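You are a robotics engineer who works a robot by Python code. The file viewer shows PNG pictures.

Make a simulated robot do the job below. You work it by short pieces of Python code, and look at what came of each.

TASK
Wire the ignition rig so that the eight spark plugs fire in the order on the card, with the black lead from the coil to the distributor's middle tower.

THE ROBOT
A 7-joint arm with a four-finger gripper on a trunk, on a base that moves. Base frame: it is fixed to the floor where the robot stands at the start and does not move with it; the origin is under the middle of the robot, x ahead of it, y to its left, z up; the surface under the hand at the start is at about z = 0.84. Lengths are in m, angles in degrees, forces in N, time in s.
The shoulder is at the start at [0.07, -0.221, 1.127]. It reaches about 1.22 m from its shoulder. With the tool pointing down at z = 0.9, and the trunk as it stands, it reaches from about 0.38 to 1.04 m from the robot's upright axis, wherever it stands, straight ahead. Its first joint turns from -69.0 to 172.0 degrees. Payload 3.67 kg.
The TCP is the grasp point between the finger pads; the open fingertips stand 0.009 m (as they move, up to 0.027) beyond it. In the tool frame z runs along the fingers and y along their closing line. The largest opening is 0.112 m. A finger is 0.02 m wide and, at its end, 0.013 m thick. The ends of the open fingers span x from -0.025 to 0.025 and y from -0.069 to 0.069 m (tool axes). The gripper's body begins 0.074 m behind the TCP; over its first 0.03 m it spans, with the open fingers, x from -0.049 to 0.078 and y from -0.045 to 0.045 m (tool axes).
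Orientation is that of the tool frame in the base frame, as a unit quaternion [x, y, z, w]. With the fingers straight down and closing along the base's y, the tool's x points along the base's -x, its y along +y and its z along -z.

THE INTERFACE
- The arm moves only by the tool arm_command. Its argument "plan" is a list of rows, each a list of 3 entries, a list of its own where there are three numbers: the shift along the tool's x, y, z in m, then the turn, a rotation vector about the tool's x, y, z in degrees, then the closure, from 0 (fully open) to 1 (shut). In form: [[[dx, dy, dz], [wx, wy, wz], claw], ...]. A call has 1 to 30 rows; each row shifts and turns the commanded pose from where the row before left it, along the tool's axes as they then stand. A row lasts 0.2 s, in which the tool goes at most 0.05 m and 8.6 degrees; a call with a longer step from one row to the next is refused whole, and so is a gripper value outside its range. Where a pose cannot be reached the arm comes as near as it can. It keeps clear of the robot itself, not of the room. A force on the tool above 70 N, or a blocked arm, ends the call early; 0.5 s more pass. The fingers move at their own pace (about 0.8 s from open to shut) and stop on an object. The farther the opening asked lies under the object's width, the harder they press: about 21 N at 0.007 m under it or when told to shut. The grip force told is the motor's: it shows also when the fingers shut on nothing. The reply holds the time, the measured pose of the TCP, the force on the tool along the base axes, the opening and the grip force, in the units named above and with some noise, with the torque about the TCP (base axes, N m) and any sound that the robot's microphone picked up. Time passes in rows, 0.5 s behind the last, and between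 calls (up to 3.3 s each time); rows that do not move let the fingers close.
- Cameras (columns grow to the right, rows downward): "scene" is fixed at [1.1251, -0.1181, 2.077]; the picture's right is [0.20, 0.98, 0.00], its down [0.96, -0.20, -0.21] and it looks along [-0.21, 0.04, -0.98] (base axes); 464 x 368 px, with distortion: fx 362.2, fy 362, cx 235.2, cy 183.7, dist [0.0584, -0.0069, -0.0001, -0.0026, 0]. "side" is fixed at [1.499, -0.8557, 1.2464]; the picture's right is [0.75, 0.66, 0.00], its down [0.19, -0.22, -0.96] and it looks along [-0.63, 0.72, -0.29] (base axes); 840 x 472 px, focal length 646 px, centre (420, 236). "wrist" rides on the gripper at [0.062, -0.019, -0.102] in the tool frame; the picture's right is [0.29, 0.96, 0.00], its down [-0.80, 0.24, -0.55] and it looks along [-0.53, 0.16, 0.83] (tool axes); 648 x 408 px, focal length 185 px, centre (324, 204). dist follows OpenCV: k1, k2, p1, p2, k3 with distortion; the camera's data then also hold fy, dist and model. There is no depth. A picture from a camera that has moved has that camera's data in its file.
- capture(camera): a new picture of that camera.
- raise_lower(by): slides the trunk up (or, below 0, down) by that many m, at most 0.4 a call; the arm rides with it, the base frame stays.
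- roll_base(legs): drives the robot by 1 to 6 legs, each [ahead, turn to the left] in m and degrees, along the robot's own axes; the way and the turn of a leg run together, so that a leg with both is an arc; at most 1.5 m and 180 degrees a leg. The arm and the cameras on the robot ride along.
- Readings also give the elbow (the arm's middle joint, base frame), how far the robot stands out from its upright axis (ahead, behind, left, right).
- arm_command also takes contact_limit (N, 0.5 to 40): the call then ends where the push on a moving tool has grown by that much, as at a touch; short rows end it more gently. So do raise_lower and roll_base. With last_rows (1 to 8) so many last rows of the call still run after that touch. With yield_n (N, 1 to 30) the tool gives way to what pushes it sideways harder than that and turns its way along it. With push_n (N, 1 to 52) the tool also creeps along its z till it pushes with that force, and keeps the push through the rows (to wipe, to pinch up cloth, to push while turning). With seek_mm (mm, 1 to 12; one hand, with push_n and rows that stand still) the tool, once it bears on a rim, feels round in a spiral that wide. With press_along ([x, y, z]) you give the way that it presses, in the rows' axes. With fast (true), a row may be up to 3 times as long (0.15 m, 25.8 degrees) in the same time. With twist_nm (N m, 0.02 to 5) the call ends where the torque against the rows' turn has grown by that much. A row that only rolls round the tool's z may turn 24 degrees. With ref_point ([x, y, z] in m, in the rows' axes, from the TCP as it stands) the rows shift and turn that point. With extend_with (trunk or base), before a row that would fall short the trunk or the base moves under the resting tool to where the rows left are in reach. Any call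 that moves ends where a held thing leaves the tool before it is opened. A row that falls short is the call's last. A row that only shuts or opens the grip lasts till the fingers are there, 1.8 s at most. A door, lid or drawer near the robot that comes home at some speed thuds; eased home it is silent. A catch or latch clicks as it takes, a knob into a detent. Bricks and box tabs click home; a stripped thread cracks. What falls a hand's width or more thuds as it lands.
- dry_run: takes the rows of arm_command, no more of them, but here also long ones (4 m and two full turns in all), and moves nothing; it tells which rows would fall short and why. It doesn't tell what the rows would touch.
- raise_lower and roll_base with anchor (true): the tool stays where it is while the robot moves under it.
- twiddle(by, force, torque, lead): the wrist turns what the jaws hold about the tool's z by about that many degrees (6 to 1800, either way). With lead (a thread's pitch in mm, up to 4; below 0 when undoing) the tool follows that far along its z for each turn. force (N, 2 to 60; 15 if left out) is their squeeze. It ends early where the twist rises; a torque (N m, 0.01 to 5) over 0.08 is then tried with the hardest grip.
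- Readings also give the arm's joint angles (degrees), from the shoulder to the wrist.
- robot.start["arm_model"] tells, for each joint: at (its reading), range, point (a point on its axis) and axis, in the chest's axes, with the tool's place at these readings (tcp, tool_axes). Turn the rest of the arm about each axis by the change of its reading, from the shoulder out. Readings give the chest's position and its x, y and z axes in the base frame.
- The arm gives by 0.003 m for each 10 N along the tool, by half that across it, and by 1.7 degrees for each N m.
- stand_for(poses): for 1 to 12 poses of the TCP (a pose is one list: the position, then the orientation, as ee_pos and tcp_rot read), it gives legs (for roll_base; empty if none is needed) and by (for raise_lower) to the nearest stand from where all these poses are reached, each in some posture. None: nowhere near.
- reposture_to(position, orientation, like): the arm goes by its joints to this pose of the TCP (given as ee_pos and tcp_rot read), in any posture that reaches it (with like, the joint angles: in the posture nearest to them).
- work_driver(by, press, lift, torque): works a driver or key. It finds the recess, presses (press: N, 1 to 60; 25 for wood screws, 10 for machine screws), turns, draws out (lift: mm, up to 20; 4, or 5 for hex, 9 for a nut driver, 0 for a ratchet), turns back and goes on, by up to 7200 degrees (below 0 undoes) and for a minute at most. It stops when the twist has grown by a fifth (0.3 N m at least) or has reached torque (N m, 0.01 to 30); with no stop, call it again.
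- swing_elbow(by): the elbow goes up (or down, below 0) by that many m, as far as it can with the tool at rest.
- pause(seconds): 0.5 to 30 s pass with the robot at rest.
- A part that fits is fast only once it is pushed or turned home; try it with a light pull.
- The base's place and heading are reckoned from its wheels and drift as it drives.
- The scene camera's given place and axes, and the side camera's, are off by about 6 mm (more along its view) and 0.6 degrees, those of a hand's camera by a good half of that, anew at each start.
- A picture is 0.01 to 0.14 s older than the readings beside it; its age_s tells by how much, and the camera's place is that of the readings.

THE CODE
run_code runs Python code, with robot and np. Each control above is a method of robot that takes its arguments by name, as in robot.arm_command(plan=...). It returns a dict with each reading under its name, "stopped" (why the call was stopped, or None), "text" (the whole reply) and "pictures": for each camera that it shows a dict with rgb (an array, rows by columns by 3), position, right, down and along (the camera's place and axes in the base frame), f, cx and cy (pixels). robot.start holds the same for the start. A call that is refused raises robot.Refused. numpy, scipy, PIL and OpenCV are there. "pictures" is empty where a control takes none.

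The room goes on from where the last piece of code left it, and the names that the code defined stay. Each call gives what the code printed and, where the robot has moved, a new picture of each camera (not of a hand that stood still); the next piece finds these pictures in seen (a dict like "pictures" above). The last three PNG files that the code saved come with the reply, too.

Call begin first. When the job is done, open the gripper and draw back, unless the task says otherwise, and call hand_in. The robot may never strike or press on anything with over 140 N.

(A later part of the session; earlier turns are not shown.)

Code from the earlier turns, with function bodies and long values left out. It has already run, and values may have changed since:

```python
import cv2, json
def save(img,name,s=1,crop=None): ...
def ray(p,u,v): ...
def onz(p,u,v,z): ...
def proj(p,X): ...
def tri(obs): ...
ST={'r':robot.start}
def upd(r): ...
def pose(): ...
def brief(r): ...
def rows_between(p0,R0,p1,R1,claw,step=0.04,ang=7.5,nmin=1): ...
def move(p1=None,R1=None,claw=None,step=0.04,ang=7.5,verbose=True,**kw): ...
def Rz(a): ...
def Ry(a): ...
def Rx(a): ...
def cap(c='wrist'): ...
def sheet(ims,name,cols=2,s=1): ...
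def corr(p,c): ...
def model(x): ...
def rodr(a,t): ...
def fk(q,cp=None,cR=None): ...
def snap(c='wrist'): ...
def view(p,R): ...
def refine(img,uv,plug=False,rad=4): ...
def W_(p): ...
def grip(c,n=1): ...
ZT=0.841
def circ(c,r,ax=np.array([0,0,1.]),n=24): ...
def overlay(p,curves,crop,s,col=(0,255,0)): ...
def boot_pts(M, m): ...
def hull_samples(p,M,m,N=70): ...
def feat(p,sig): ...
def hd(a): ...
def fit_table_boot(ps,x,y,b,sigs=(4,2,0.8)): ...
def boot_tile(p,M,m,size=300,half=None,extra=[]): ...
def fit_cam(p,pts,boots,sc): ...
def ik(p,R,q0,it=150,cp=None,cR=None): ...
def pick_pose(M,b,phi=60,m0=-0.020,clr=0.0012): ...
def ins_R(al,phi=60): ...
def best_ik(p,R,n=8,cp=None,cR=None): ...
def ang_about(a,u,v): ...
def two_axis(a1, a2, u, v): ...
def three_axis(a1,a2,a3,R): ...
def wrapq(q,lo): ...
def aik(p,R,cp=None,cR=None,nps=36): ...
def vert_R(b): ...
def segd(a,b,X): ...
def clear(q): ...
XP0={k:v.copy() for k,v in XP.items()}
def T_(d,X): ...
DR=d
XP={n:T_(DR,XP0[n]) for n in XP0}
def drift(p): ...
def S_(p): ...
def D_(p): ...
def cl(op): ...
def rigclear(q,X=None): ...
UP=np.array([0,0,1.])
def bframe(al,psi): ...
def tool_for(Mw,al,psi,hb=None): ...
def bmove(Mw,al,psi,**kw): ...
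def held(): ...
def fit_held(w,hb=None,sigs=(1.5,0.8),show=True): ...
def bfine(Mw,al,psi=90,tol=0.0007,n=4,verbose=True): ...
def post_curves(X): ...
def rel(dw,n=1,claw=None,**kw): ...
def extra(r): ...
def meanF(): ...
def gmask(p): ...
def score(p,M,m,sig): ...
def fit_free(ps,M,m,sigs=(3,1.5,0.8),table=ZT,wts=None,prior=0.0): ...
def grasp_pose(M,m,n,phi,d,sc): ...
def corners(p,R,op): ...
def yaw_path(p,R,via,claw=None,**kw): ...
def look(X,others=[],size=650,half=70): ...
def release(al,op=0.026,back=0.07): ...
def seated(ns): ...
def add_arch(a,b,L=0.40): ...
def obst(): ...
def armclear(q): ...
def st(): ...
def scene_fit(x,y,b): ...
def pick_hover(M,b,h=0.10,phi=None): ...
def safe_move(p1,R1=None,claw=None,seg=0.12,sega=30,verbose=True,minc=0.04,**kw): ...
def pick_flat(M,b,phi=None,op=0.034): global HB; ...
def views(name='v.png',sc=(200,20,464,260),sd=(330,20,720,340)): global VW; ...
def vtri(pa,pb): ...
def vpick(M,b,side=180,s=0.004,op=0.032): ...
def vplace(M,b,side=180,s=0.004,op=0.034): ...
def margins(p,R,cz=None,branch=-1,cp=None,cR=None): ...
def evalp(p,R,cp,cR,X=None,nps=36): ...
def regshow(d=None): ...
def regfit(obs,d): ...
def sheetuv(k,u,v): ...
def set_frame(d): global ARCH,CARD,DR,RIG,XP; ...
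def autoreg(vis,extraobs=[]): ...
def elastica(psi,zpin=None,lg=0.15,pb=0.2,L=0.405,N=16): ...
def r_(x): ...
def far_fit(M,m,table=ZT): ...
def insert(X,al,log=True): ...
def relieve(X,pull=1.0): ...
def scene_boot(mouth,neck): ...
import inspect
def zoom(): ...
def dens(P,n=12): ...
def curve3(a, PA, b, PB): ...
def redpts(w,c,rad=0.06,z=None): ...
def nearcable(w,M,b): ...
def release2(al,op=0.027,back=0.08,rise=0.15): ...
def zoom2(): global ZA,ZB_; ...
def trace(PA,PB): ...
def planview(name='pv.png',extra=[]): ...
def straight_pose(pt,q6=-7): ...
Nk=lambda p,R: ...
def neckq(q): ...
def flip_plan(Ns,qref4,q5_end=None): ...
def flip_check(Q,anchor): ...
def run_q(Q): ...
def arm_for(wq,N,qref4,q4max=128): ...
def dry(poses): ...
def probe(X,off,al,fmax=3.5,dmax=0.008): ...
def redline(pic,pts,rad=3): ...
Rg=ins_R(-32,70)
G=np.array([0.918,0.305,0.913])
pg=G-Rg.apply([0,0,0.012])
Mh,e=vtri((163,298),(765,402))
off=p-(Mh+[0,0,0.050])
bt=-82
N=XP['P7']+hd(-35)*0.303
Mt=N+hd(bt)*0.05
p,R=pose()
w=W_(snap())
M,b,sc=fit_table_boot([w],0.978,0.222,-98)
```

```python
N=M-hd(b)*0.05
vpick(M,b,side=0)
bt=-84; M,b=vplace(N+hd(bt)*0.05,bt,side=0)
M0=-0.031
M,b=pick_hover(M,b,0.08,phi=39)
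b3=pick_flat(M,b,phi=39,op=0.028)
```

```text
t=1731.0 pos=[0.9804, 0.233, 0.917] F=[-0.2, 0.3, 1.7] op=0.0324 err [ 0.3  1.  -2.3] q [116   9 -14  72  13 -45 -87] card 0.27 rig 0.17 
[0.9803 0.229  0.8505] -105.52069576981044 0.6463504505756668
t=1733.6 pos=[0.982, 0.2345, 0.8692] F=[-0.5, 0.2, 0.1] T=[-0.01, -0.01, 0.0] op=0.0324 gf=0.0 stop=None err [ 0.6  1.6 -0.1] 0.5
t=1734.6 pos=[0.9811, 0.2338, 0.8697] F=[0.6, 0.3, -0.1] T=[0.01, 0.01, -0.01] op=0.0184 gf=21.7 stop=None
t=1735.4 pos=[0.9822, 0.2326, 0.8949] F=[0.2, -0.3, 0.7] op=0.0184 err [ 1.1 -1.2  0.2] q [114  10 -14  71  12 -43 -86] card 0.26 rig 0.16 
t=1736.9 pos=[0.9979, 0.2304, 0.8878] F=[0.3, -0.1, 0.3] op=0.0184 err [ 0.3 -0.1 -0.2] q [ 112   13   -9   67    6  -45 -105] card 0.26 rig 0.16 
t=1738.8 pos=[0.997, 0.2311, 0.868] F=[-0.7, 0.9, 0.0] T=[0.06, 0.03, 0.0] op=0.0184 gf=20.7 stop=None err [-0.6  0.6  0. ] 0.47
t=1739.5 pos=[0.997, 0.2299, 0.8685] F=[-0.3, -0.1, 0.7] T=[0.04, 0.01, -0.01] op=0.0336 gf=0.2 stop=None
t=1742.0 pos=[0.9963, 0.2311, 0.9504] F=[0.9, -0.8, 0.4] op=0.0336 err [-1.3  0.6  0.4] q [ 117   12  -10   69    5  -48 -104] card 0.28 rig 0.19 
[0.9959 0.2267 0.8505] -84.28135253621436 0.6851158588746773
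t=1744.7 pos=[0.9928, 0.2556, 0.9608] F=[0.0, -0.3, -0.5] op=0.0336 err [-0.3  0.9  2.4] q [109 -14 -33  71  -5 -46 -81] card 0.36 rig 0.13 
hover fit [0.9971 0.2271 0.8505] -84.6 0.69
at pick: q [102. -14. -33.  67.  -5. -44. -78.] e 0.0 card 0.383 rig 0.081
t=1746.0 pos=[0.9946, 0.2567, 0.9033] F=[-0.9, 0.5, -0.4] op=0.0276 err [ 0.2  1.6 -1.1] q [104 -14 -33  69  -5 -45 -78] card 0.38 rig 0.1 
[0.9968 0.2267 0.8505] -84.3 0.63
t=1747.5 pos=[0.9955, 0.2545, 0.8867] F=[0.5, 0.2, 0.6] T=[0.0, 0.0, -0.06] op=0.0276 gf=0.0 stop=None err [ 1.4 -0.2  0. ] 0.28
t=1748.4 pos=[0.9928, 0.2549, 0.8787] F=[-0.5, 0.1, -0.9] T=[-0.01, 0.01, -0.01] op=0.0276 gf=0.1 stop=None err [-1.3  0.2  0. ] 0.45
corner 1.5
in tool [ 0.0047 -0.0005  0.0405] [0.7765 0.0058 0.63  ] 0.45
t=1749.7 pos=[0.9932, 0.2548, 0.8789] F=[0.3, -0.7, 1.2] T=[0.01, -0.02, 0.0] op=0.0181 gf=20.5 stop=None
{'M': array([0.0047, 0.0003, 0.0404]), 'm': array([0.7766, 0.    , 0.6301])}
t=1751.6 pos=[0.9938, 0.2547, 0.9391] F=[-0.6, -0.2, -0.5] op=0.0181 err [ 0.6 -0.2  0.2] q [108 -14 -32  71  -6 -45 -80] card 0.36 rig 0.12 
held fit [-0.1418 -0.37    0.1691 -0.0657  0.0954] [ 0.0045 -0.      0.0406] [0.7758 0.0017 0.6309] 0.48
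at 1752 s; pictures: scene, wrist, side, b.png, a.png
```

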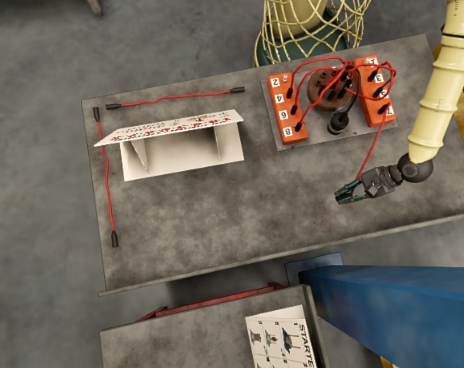

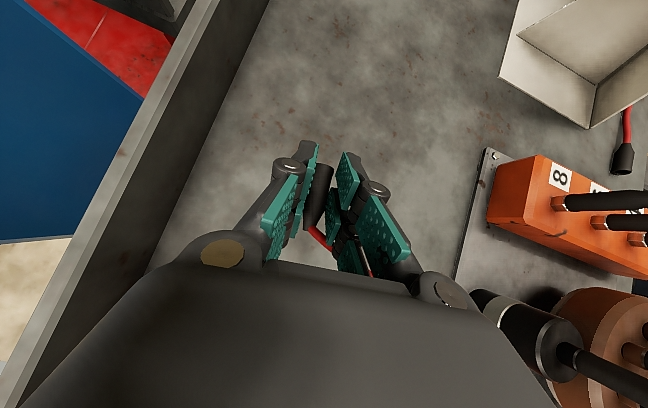

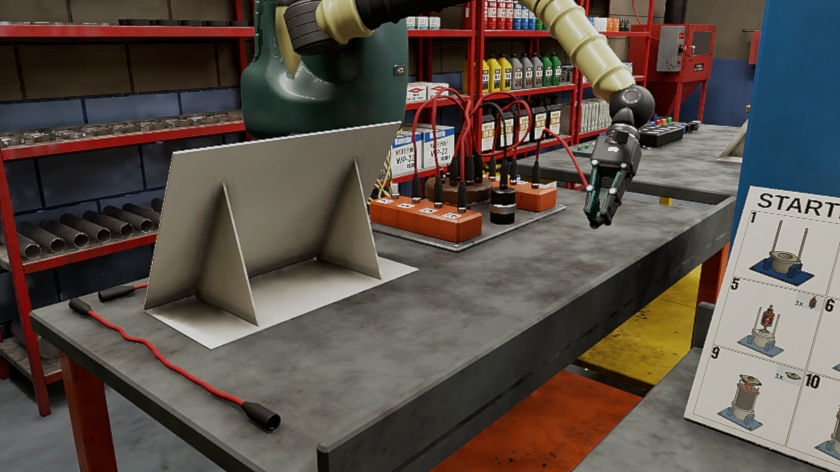

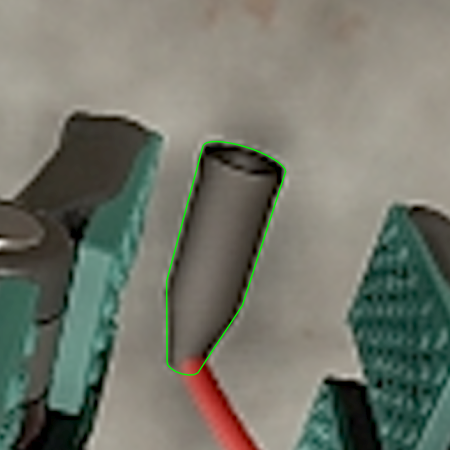

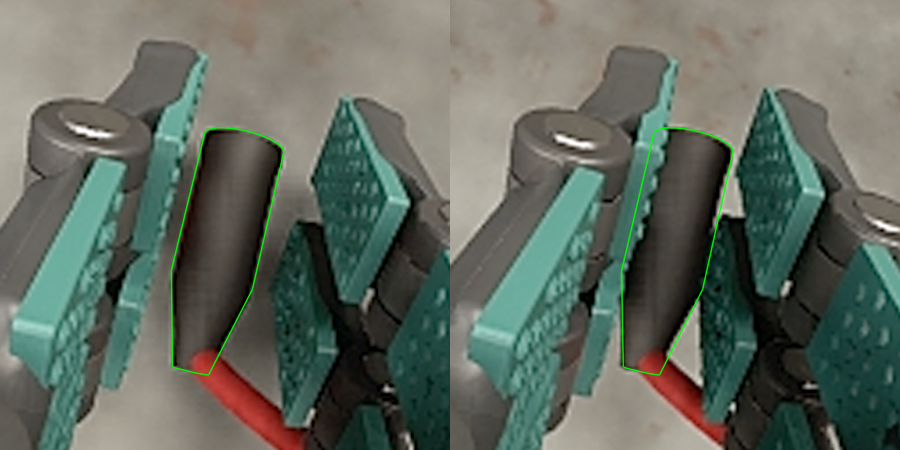

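```python
HB={'M':np.array([0.0043,0.0001,0.0405]),'m':np.array([0.777,0,0.6295])}
upd(robot.swing_elbow(by=0.1))
bmove([0.95,0.28,1.02],-86,40,step=0.02)
bmove([0.85,0.35,1.15],-92,75,step=0.02)
bmove([0.79,0.36,1.175],-100,85,step=0.02)
dz=1.375-ST['r']['chest position'][2]
r=upd(robot.raise_lower(by=float(dz),anchor=True)); print(brief(r),r['chest position'],r['joint angles'])
X=XP['T6']
WPS=[([0.70,0.335,1.18],-115),([0.61,0.29,1.17],-130),([0.572,0.25,1.13],-140),([0.575,0.245,1.05],-142),(X+[0,0,0.009],-142),(X-[0,0,0.023],-142)]
cp=np.array(ST['r']['chest position']); cR=np.array(ST['r']['chest axes']).T
for back in [0.12,0.17,0.22]:
    print('back',back)
    for m_,a_ in WPS:
        p,R=tool_for(m_,a_,90); A_=[a for a in aik(p,R,cp-hd(11)*back,cR,144) if a[2][2]>1.35]
        print('  ',[[(round(float(a[0]),1),np.round(a[1]).astype(int).tolist()) for a in A_ if np.sign(a[1][5])==sg][:1] for sg in (-1,1)])
```

```text
t=1756.8 pos=[0.9508, 0.285, 1.0621] F=[0.1, -0.3, 0.0] op=0.0181 err [1.  1.4 1.5] q [130  23   9  80 -27 -53 -78] card 0.31 rig 0.21 
t=1760.6 pos=[0.8476, 0.3286, 1.1837] F=[0.2, -0.5, -0.5] op=0.0181 err [-1.8 -1.1 -1.6] q [145  45  18  97 -14 -50 -80] card 0.28 rig 0.19 
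t=1761.9 pos=[0.7861, 0.3375, 1.2074] F=[-0.1, 0.3, -0.1] op=0.0181 err [0.5 3.3 1.2] q [155  53  14 109 -12 -40 -75] card 0.26 rig 0.15 
t=1764.1 pos=[0.7862, 0.3373, 1.2077] F=[0.1, 0.0, 0.3] T=[-0.01, -0.01, 0.01] op=0.0181 gf=20.8 stop=None [0.0286, 0.5103, 1.3748] [144.2, 55.3, 15.6, 110.4, -13.4, -32.8, -80.4]
back 0.12
   [[(30.2, [138, 67, 29, 114, -44, -24, -46])], [(30.2, [135, 69, 33, 114, 132, 26, 137])]]
   [[(13.2, [133, 90, 42, 131, -96, -35, 4])], [(13.2, [151, 17, -24, 131, -82, 44, 20])]]
   [[(6.9, [162, 45, -21, 137, 126, -21, 162])], [(6.9, [148, 18, -28, 137, -67, 49, 8])]]
   [[(9.4, [145, 41, -19, 135, 126, -36, 162])], [(9.4, [136, 20, -25, 135, -59, 56, 0])]]
   [[(15.7, [130, 43, -9, 128, 131, -39, 156])], [(15.7, [124, 20, -19, 128, -53, 59, -2])]]
   [[(17.8, [126, 45, -5, 126, 132, -40, 153])], [(17.8, [120, 20, -18, 126, -51, 61, -4])]]
back 0.17
   [[(37.0, [131, 63, 35, 107, -37, -25, -52])], [(33.8, [121, 68, 48, 107, 130, 30, 138])]]
   [[(19.1, [150, 76, 18, 125, -89, -22, 3])], [(19.1, [149, 17, -20, 125, -83, 42, 25])]]
   [[(12.3, [114, 91, 56, 132, -114, -34, 22])], [(12.3, [146, 18, -24, 132, -67, 46, 12])]]
   [[(14.7, [145, 47, -11, 129, 132, -27, 156])], [(14.7, [135, 20, -22, 129, -59, 52, 5])]]
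   [[(21.0, [129, 48, -1, 123, 136, -30, 150])], [(21.0, [124, 19, -17, 123, -53, 55, 2])]]
   [[(23.0, [124, 50, 3, 121, 137, -30, 147])], [(23.0, [120, 19, -16, 121, -52, 56, 0])]]
back 0.22
   [[(44.3, [125, 59, 39, 100, -30, -27, -57])], [(34.3, [110, 65, 60, 100, 129, 33, 138])]]
   [[(25.3, [143, 68, 22, 119, -80, -17, -3])], [(25.3, [140, 4, -26, 119, -79, 56, 33])]]
   [[(18.1, [151, 75, 12, 126, -119, -20, 36])], [(18.1, [144, 18, -21, 126, -68, 43, 17])]]
   [[(20.3, [142, 50, -3, 124, 138, -20, 150])], [(20.3, [134, 19, -19, 124, -60, 48, 9])]]
   [[(23.1, [126, 51, 8, 117, 141, -23, 145])], [(26.6, [123, 19, -14, 117, -54, 50, 6])]]
   [[(25.0, [121, 51, 10, 115, 139, -25, 146])], [(28.6, [119, 19, -13, 115, -53, 52, 4])]]
at 1764 s; pictures: scene, wrist, side
```

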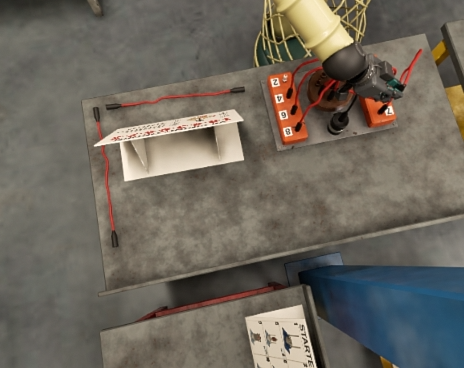

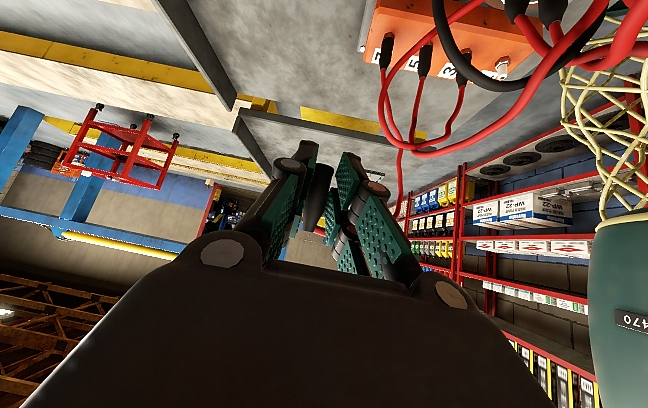

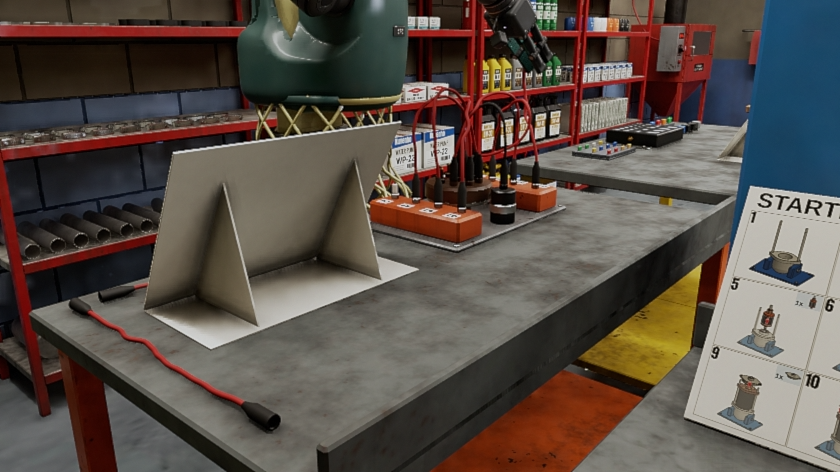

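```python
print(ST['r']['stands out'], {k:ST['r'][k] for k in ST['r'] if k.startswith('base')}, [k for k in ST['r']])
r=upd(robot.roll_base(legs=[[-0.20,0]],anchor=True)); print(r['text'][:900])
```

```text
[0.744, 0.28, 0.3, 0.742] {} ['stopped', 'text', 't', 'ee_pos', 'tcp_rot', 'ft_force', 'wrist_torque', 'opening', 'grip_force', 'joint angles', 'elbow', 'trunk travel left (down, up)', 'robot x, y, heading', 'stands out', 'chest position', 'chest axes', 'pictures']
t: 1770.2
ee_pos: [0.7871, 0.3349, 1.2078]
tcp_rot: [-0.592, 0.705, 0.252, 0.298]
ft_force: [-0.2, 0.2, 0.6]
wrist_torque: [-0.02, 0.02, 0.0]
opening: 0.0181
grip_force: 19.8
joint angles: [121.6, 42.6, 32.7, 78.8, -4.9, -45.7, -84.7]
elbow: [0.3563, 0.0046, 1.5545]
trunk travel left (down, up): [-0.823, 0.017]
robot x, y, heading: [-0.1684, 0.4705, 10.9]
stands out: [0.943, 0.28, 0.3, 0.654]
chest position: [-0.1652, 0.4713, 1.3748]
chest axes: [[0.9821, 0.1882, -0.0001], [-0.1882, 0.9821, 0.0007], [0.0002, -0.0007, 1.0]]
at 1770 s; pictures: scene, wrist, side
```

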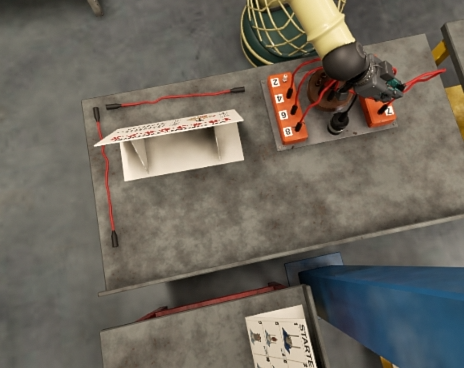

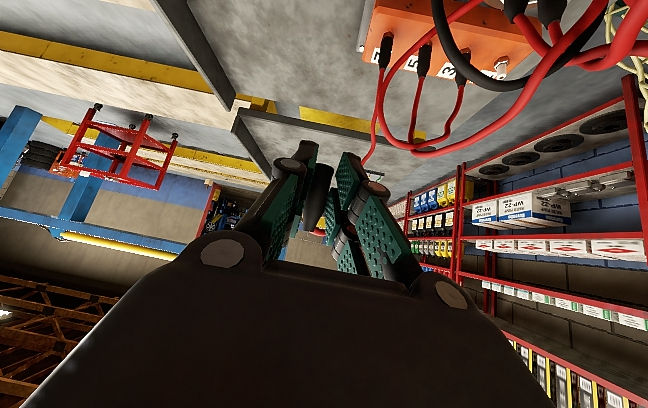

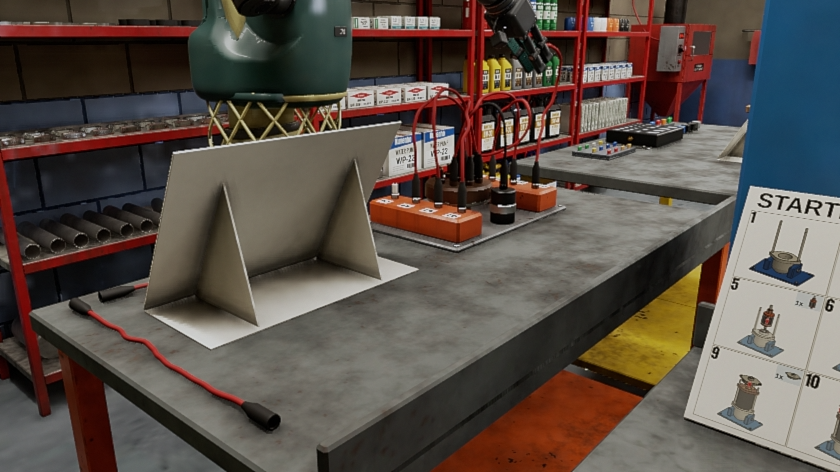

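```python
def best_q(p,R,sg=1,elz=1.35):
    cp=np.array(ST['r']['chest position']); cR=np.array(ST['r']['chest axes']).T
    return [a for a in aik(p,R,cp,cR,144) if a[2][2]>elz and np.sign(a[1][5])==sg]
def joint_plan(qe,n,lift=0.0,out=np.zeros(3),q4max=130):
    q0=np.array(ST['r']['joint angles'],float); N0,N1=neckq(q0),neckq(qe); Q=[q0]
    for i in range(1,n):
        s=i/n; qq=q0+(qe-q0)*s; N=N0+(N1-N0)*s+(UP*lift+np.array(out))*np.sin(np.pi*s)
        Q.append(arm_for(qq[4:],N,qq[:4],q4max))
    return Q+[qe]
p,R=tool_for([0.645,0.315,1.18],-132,90)
A_=best_q(p,R); 
A_=sorted([a for a in A_ if a[0]>15],key=lambda a:np.abs(a[1]-np.array([140,25,-10,115,-65,30,5])).sum()); qe=np.array(A_[0][1]); print(np.round(qe))
Q=joint_plan(qe,4,0.012); flip_check(Q,XP['P7']+[0,0,0.031])
```

```text
[148.  24. -10. 118. -85.  30.  29.]
[135.  41.  22.  95. -25. -27. -56.] maxd 0.293 minz 1.171 clear 0.144 z axis [ 0.33  0.5  -0.8 ] x axis [-0.28 -0.76 -0.59]
[144.  36.  10. 108. -45.  -8. -28.] maxd 0.302 minz 1.179 clear 0.137 z axis [ 0.51  0.4  -0.76] x axis [-0.34 -0.72 -0.6 ]
[148.  30.  -0. 116. -65.  11.   1.] maxd 0.309 minz 1.177 clear 0.127 z axis [ 0.59  0.44 -0.68] x axis [-0.36 -0.61 -0.7 ]
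[148.  24. -10. 118. -85.  30.  29.] maxd 0.316 minz 1.172 clear 0.121 z axis [ 0.52  0.58 -0.63] x axis [-0.42 -0.47 -0.78]
at 1770 s; pictures: none, as the robot has not moved
```

```python
run_q(Q)
dry([tool_for(m_,a_,90) for m_,a_ in WPS[2:]])
bmove([0.595,0.275,1.165],-138,90,step=0.012,contact_limit=3.5)
bmove([0.570,0.248,1.12],-141,90,step=0.012,contact_limit=3.5)
print(meanF()); zoom2()
```

```text
t=1771.8 pos=[0.743, 0.3191, 1.2223] F=[0.0, 0.6, -0.2] T=[0.03, 0.03, -0.03] op=0.0181 gf=20.8 stop=None [136.  41.  21.  95. -24. -27. -57.] 1.3736 []
t=1773.2 pos=[0.7046, 0.3105, 1.226] F=[-0.3, 0.4, -0.2] T=[0.01, -0.01, 0.01] op=0.0181 gf=21.2 stop=None [144.  36.  10. 108. -43.  -8. -29.] 1.3751 []
t=1774.7 pos=[0.6649, 0.3027, 1.2199] F=[0.4, 0.4, -0.4] T=[0.0, 0.03, 0.04] op=0.0181 gf=20.7 stop=None [148.  30.   0. 116. -64.  10.  -0.] 1.3752 []
t=1776.2 pos=[0.6249, 0.2941, 1.2085] F=[0.6, -0.4, -0.8] T=[0.0, -0.03, -0.04] op=0.0181 gf=20.9 stop=None [148.  23. -10. 119. -84.  30.  29.] 1.3752 []
every row is in reach
t=1779.3 pos=[0.5747, 0.2548, 1.1947] F=[0.3, -0.5, 0.0] op=0.0181 err [ 1.  -0.9  0.9] q [151  25 -16 126 -74  32  18] card 0.29 rig 0.14 
t=1782.2 pos=[0.5478, 0.23, 1.1481] F=[0.2, 0.3, 0.5] op=0.0181 err [ 0.1  0.2 -0.7] q [147  25 -19 129 -64  38   7] card 0.28 rig 0.13 
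[-0.13 -0.11 -0.16]
at 1784 s; pictures: scene, wrist, side, za.png, zb.png
```

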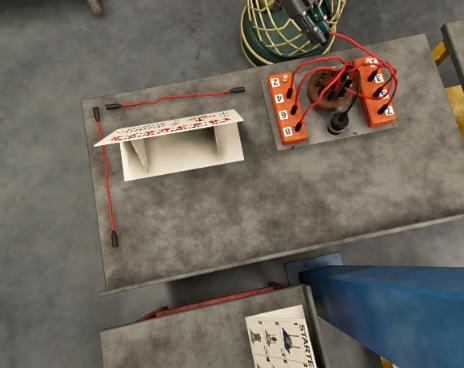

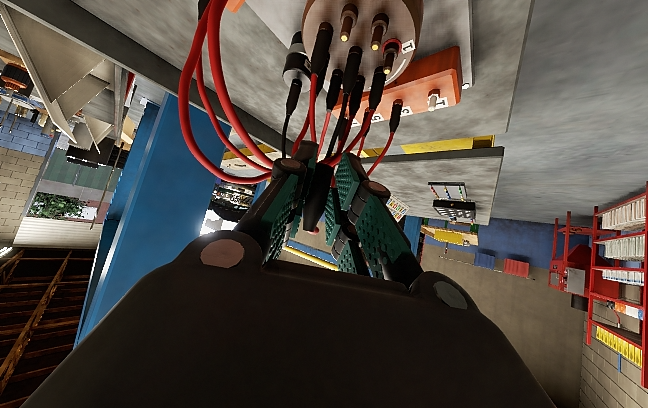

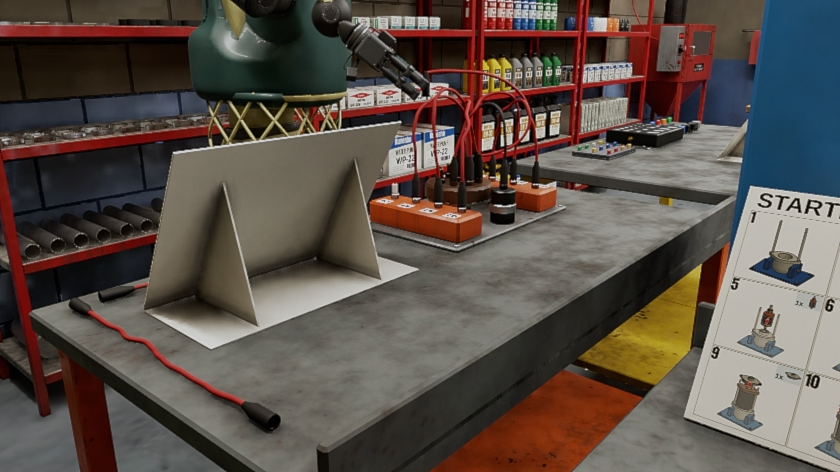

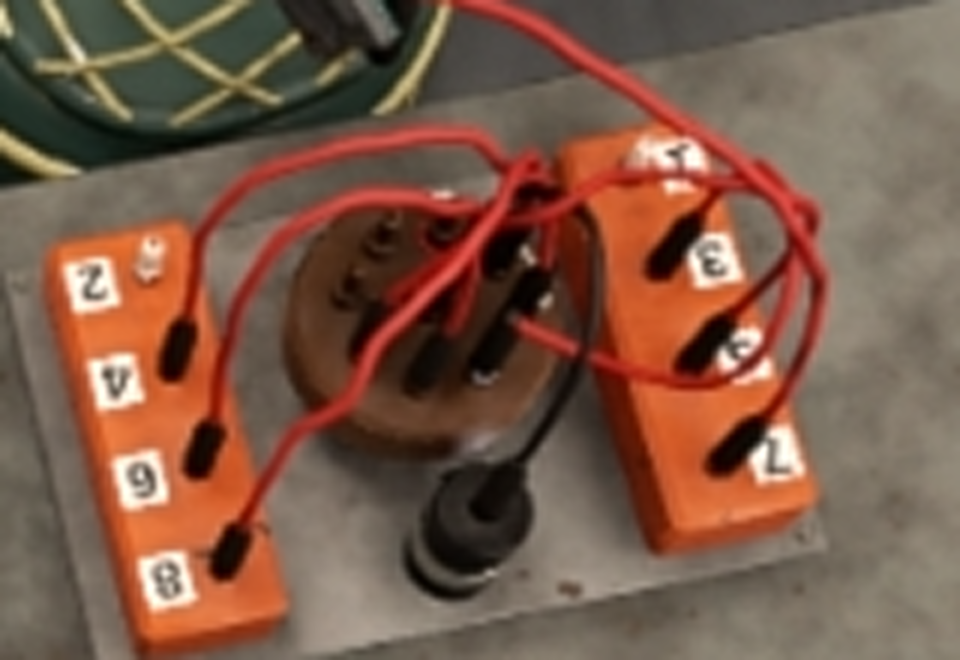

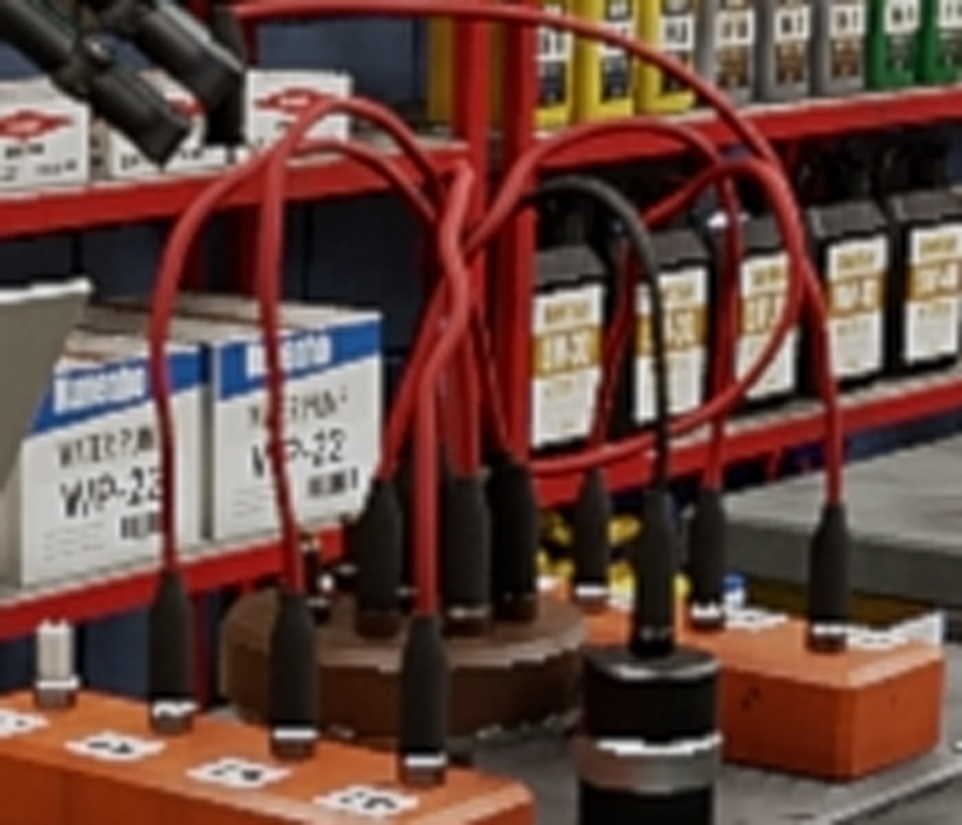

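```python
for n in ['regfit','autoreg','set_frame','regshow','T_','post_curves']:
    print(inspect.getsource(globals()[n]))
print(DR)
RV=[W_(snap())]
bmove([0.572,0.245,1.06],-142,90,step=0.012,contact_limit=3.5); RV.append(W_(snap()))
bmove([0.577,0.248,1.01],-142,90,step=0.010,contact_limit=3.5); RV.append(W_(snap())); print(meanF())
def tiles(RV,names,size=260,half=22):
    t=[]
    for w in RV:
        for n in names:
            u,v=proj(w,XP[n]); s=size/(2*half)
            Mx=np.float32([[s,0,size/2-s*u],[0,s,size/2-s*v]]); im=cv2.warpAffine(w['rgb'],Mx,(size,size),flags=cv2.INTER_CUBIC)
            cv2.drawMarker(im,(size//2,size//2),(0,255,255),cv2.MARKER_CROSS,10,1); cv2.putText(im,n,(4,16),0,0.55,(255,255,0),1); t.append(im)
    sheet(t,'t.png',len(names))
tiles(RV,['T6','T7','T0','P1'],380,22)
```

```text
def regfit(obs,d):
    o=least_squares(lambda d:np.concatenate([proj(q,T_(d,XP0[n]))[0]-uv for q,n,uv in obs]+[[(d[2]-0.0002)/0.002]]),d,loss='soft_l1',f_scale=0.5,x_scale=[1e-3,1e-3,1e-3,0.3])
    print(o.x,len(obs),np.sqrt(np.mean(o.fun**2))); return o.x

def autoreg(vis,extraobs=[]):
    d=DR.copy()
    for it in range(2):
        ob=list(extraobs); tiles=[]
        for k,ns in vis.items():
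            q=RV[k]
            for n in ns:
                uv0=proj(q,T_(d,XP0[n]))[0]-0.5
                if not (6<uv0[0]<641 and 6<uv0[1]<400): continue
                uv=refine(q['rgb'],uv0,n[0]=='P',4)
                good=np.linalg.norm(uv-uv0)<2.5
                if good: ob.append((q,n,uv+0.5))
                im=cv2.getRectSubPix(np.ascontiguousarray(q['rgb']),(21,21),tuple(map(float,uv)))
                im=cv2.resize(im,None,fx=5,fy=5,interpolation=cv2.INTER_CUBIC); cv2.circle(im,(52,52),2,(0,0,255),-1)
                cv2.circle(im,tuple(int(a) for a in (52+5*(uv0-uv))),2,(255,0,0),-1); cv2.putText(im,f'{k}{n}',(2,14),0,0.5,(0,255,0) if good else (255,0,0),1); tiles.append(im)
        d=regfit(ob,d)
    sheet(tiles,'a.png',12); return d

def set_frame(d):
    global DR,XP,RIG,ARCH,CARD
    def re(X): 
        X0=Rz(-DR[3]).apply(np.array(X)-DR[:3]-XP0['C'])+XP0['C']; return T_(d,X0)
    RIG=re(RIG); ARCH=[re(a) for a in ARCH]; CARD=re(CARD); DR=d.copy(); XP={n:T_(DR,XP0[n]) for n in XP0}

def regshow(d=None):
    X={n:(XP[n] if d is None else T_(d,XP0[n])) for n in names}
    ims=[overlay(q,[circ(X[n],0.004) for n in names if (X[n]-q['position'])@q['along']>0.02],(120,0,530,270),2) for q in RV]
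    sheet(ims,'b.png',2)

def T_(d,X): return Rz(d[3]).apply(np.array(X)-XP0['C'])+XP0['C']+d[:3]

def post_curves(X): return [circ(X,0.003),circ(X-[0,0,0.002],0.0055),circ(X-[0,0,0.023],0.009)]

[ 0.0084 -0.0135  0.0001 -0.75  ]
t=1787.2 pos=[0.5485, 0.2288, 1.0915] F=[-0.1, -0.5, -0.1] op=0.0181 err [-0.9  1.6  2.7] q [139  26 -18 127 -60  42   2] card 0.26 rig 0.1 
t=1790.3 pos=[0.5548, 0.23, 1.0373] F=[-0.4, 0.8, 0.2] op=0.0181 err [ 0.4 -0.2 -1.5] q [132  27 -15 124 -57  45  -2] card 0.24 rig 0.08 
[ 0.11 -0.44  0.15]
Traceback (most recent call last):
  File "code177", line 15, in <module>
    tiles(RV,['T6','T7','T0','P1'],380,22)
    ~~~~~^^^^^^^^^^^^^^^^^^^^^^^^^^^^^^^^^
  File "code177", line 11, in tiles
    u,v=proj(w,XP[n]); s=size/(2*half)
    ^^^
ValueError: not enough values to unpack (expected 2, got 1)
at 1791 s; pictures: scene, wrist, side
```

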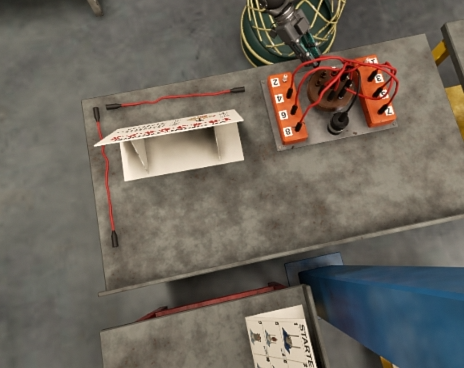

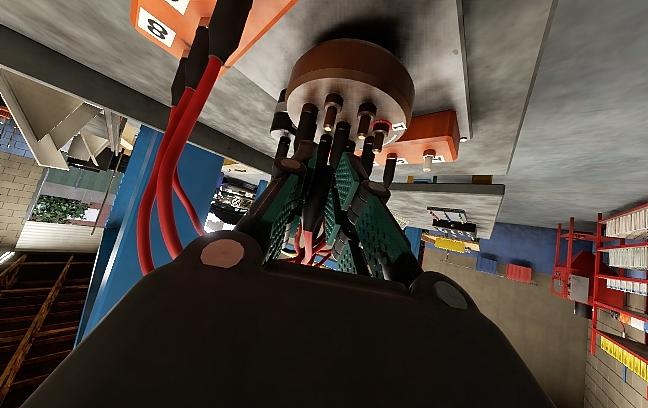

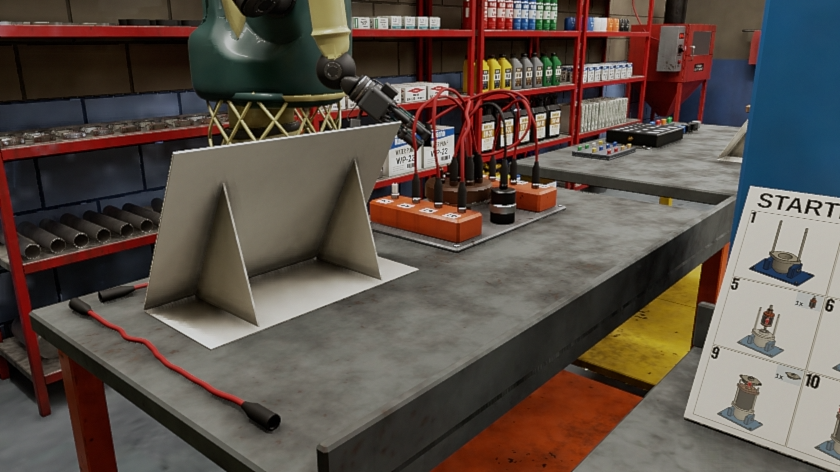

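```python
def tiles(RV,names,size=260,half=22,XX=None):
    t=[]; XX=XX or XP
    for w in RV:
        for n in names:
            u,v=proj(w,XX[n])[0]-0.5; s=size/(2*half)
            Mx=np.float32([[s,0,size/2-s*u],[0,s,size/2-s*v]]); im=cv2.warpAffine(w['rgb'],Mx,(size,size),flags=cv2.INTER_CUBIC)
            cv2.drawMarker(im,(size//2,size//2),(0,255,255),cv2.MARKER_CROSS,10,1); cv2.putText(im,n,(4,16),0,0.55,(255,255,0),1); t.append(im)
    sheet(t,'t.png',len(names))
tiles(RV,['T6','T7','T0','P1'],380,19)
```

```text
at 1791 s; pictures: t.png
```

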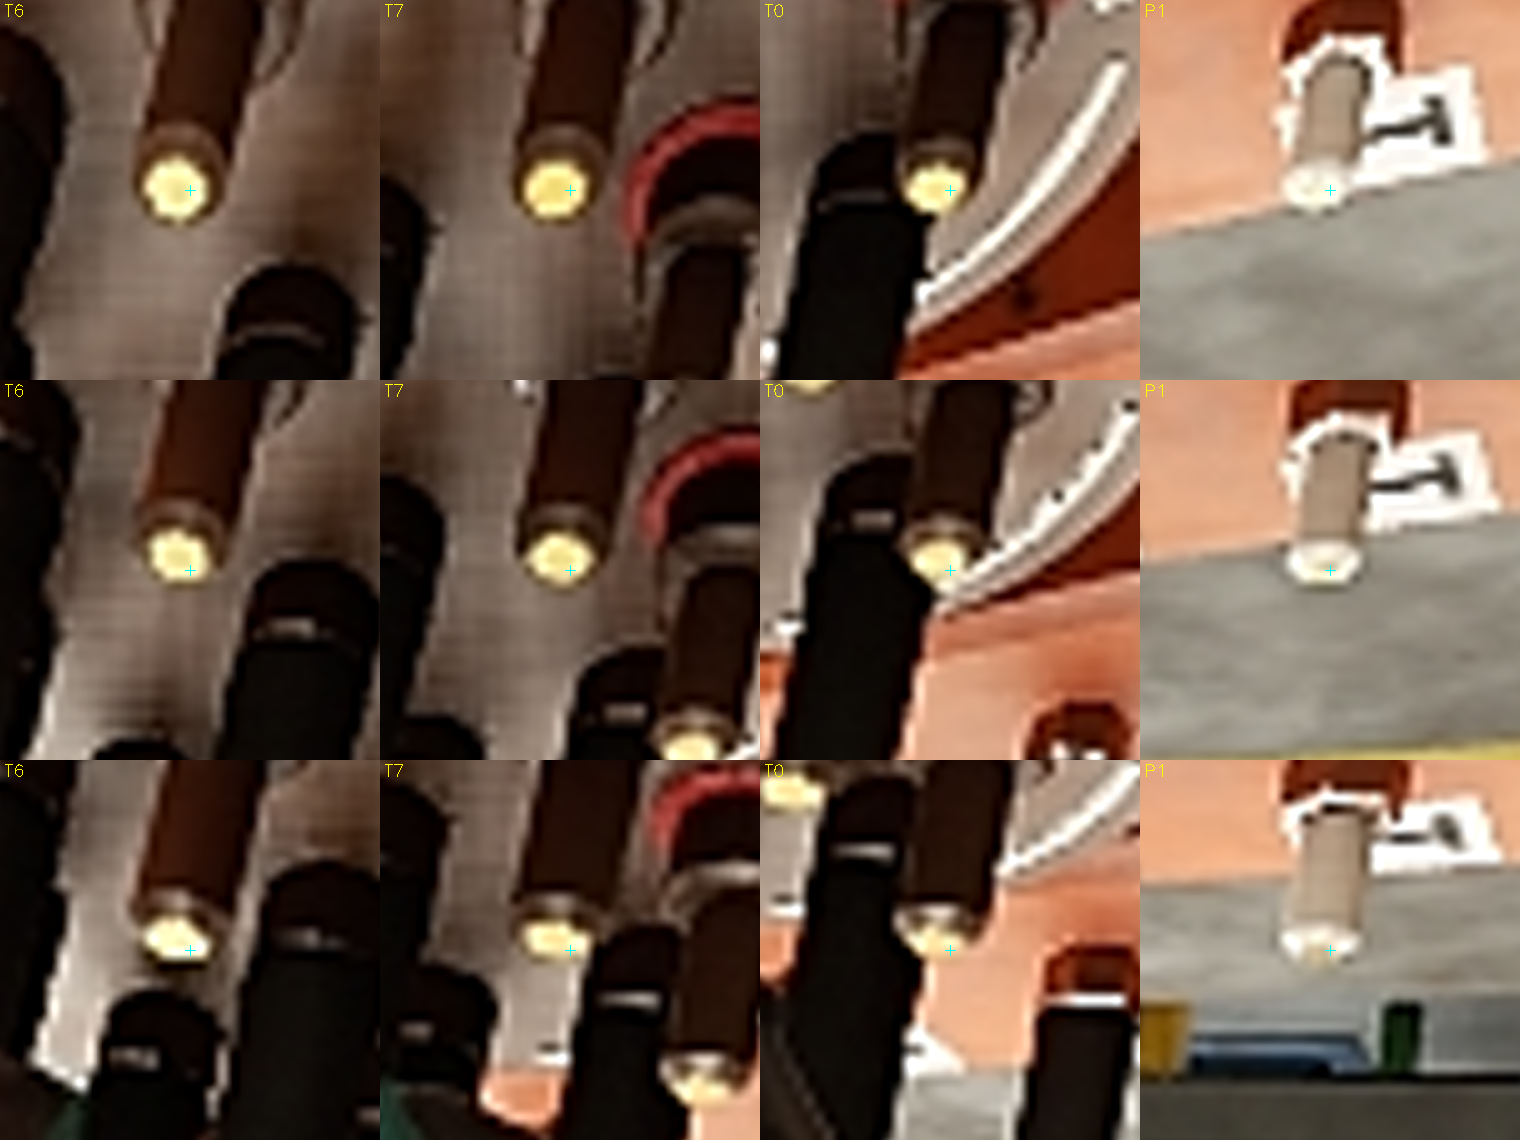

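```python
d=autoreg({0:['T6','T7','T0'],1:['T6','T7','T0'],2:['T6','T7','T0']})
print({n:np.round((T_(d,XP0[n])-XP[n])*1000,1) for n in ['T6','T7','T0','P1','P2']})
X=T_(d,XP0['T6']); X[2]=XP['T6'][2]; al=-142
p,R=tool_for(X+hd(al)*0.02+[0,0,0.014],al,90); r=move(p,R,step=0.008,contact_limit=3.5)
p,R=tool_for(X+[0,0,0.009],al,90); r=move(p,R,step=0.005,contact_limit=3.5)
bfine(X+[0,0,0.009],al)
w=look(X,['T7','T0']); Mf,mf=fit_held(w); print(meanF(),ST['r']['joint angles'])
```

```text
[ 0.0088 -0.0147  0.0009 -0.5718] 9 0.764377492168131
[ 0.0088 -0.0147  0.0009 -0.5771] 9 0.7183884248779323
{'T6': array([ 0.6, -1.3,  0.8]), 'T7': array([ 0.5, -1.4,  0.8]), 'T0': array([ 0.4, -1.4,  0.8]), 'P1': array([-0. , -1.5,  0.8]), 'P2': array([ 0.9, -1.5,  0.8])}
t=1793.2 pos=[0.5621, 0.2346, 1.0037] F=[-0.2, -0.8, 0.6] T=[-0.01, 0.02, 0.0] op=0.0181 gf=20.8 stop=None err [-0.4 -0.4  0.5] 0.35
t=1794.7 pos=[0.5773, 0.2473, 0.9995] F=[-0.5, -0.6, -0.4] T=[0.03, 0.0, -0.02] op=0.0181 gf=20.7 stop=None err [-1.  -0.1  1.3] 0.4
fine 3 [ 2.  -1.2 -1.6] [ 0.0055  0.0018 -1.    ]
held fit [-0.5855  0.4876 -0.3178  0.6858  0.7616] [0.0039 0.0009 0.0399] [0.7844 0.0133 0.6201] 0.35
[-0.17 -0.17  0.6 ] [125.0, 26.1, -11.0, 119.5, -53.5, 46.0, -2.6]
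at 1800 s; pictures: scene, wrist, side, a.png
```

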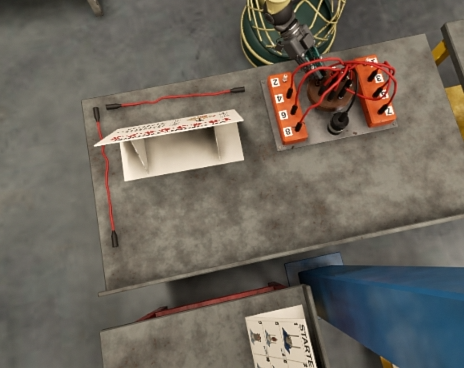

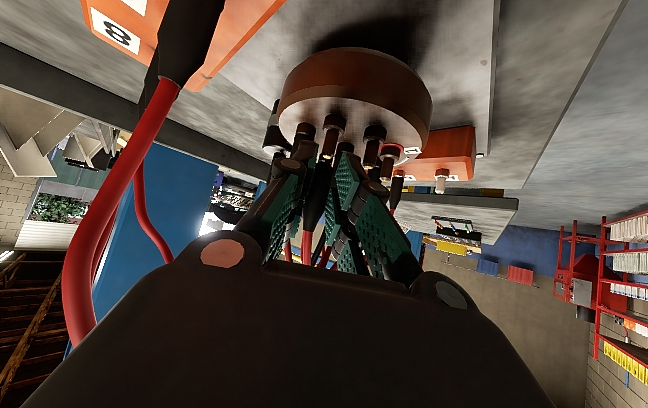

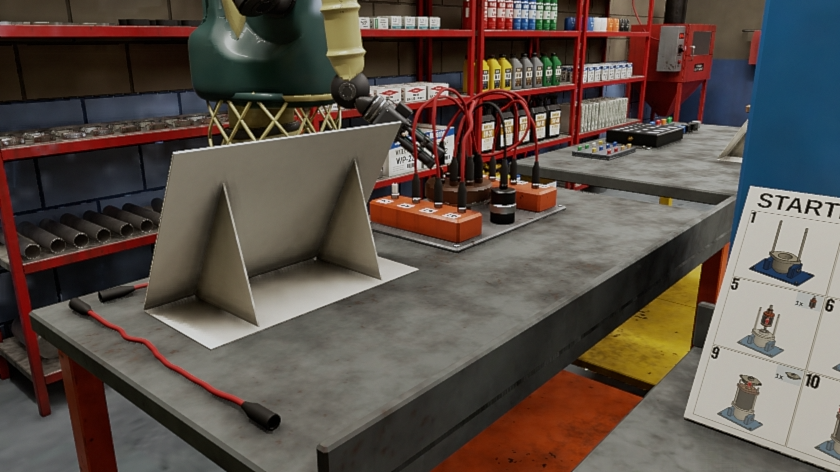

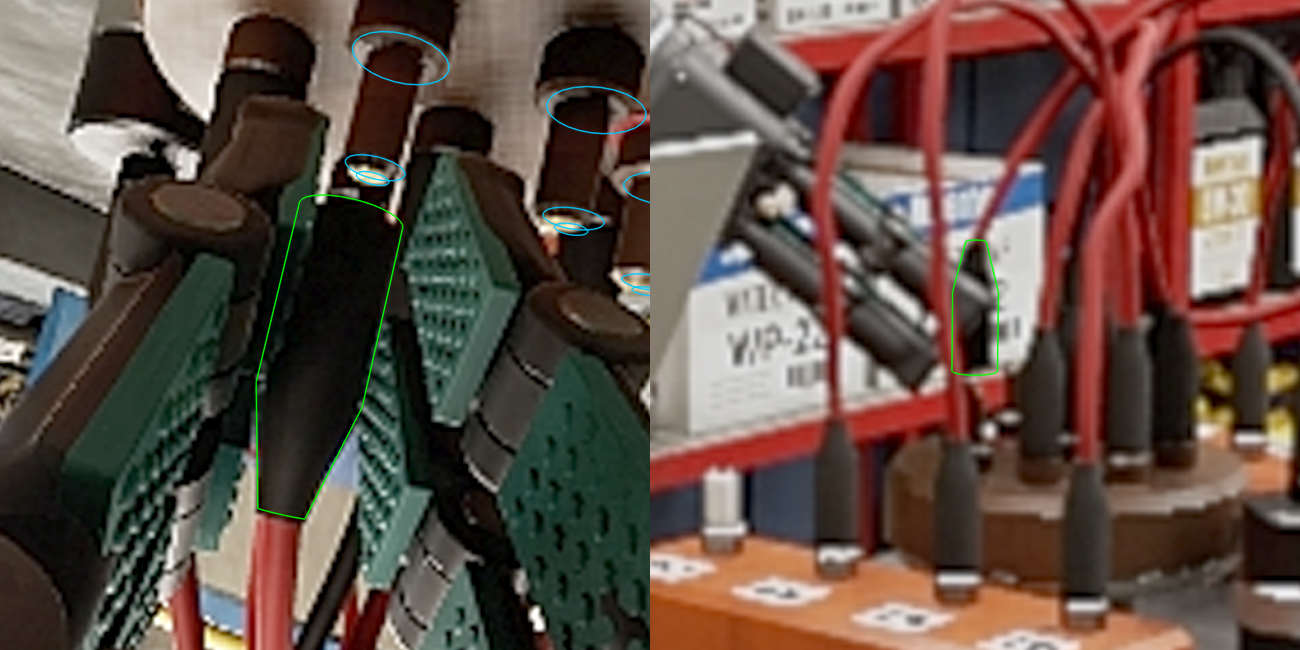

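```python
HB['M'][1]=0.0005
bfine(X+[0,0,0.007],al); bfine(X+[0,0,0.006],al)
ok=insert(X,al)
if ok: relieve(X)
w=look(X,['T7','T0'])
```

```text
fine 3 [ 0.1  0.6 -0.9] [ 0.0049 -0.0072 -1.    ]
fine 0 [0.1 0.6 0.1] [ 0.0049 -0.0072 -1.    ]
[ 0.1 -0.4  4.2] [ 0.2 -0.2  0.1] 0.0181
[1.6 0.  1.8] [ 0.6 -0.3  0.2] 0.0181
[-0.6  0.4 -1.9] [0.1 0.1 0.4] 0.0181
[-0.2  0.1 -3.6] [0.7 0.5 1.6] 0.0181
[ 0.9  1.2 -8.5] [2.4 0.7 5.3] 0.0181
[ 0.   1.4 -9.8] [2.6 1.  2.9] 0.0181
[  0.6   1.8 -11.2] [2.7 0.9 5.9] 0.0181
[  0.5   0.1 -15.9] [1.6 1.  4.2] 0.0181
[  0.1   1.8 -17.7] [1.8 0.3 6.7] 0.0181
[  0.3   0.9 -18.1] [ 1.6  0.3 10.2] 0.0181
[  1.3   1.5 -18.3] [-1.3 -1.  13.4] 0.0181
[  0.8   1.2 -21.6] [ 1.3  0.1 10.1] 0.0181
[  0.2   1.  -25. ] [ 1.   0.4 11.9] 0.0181 heard: snap
[  0.3   1.  -25. ] [ 0.4  0.1 18.3] 0.0181
snapped True ['heard: snap']
pull [ 2.9  3.8 -3.5] depth 25.1 []
at 1827 s; pictures: scene, wrist, side, a.png
```

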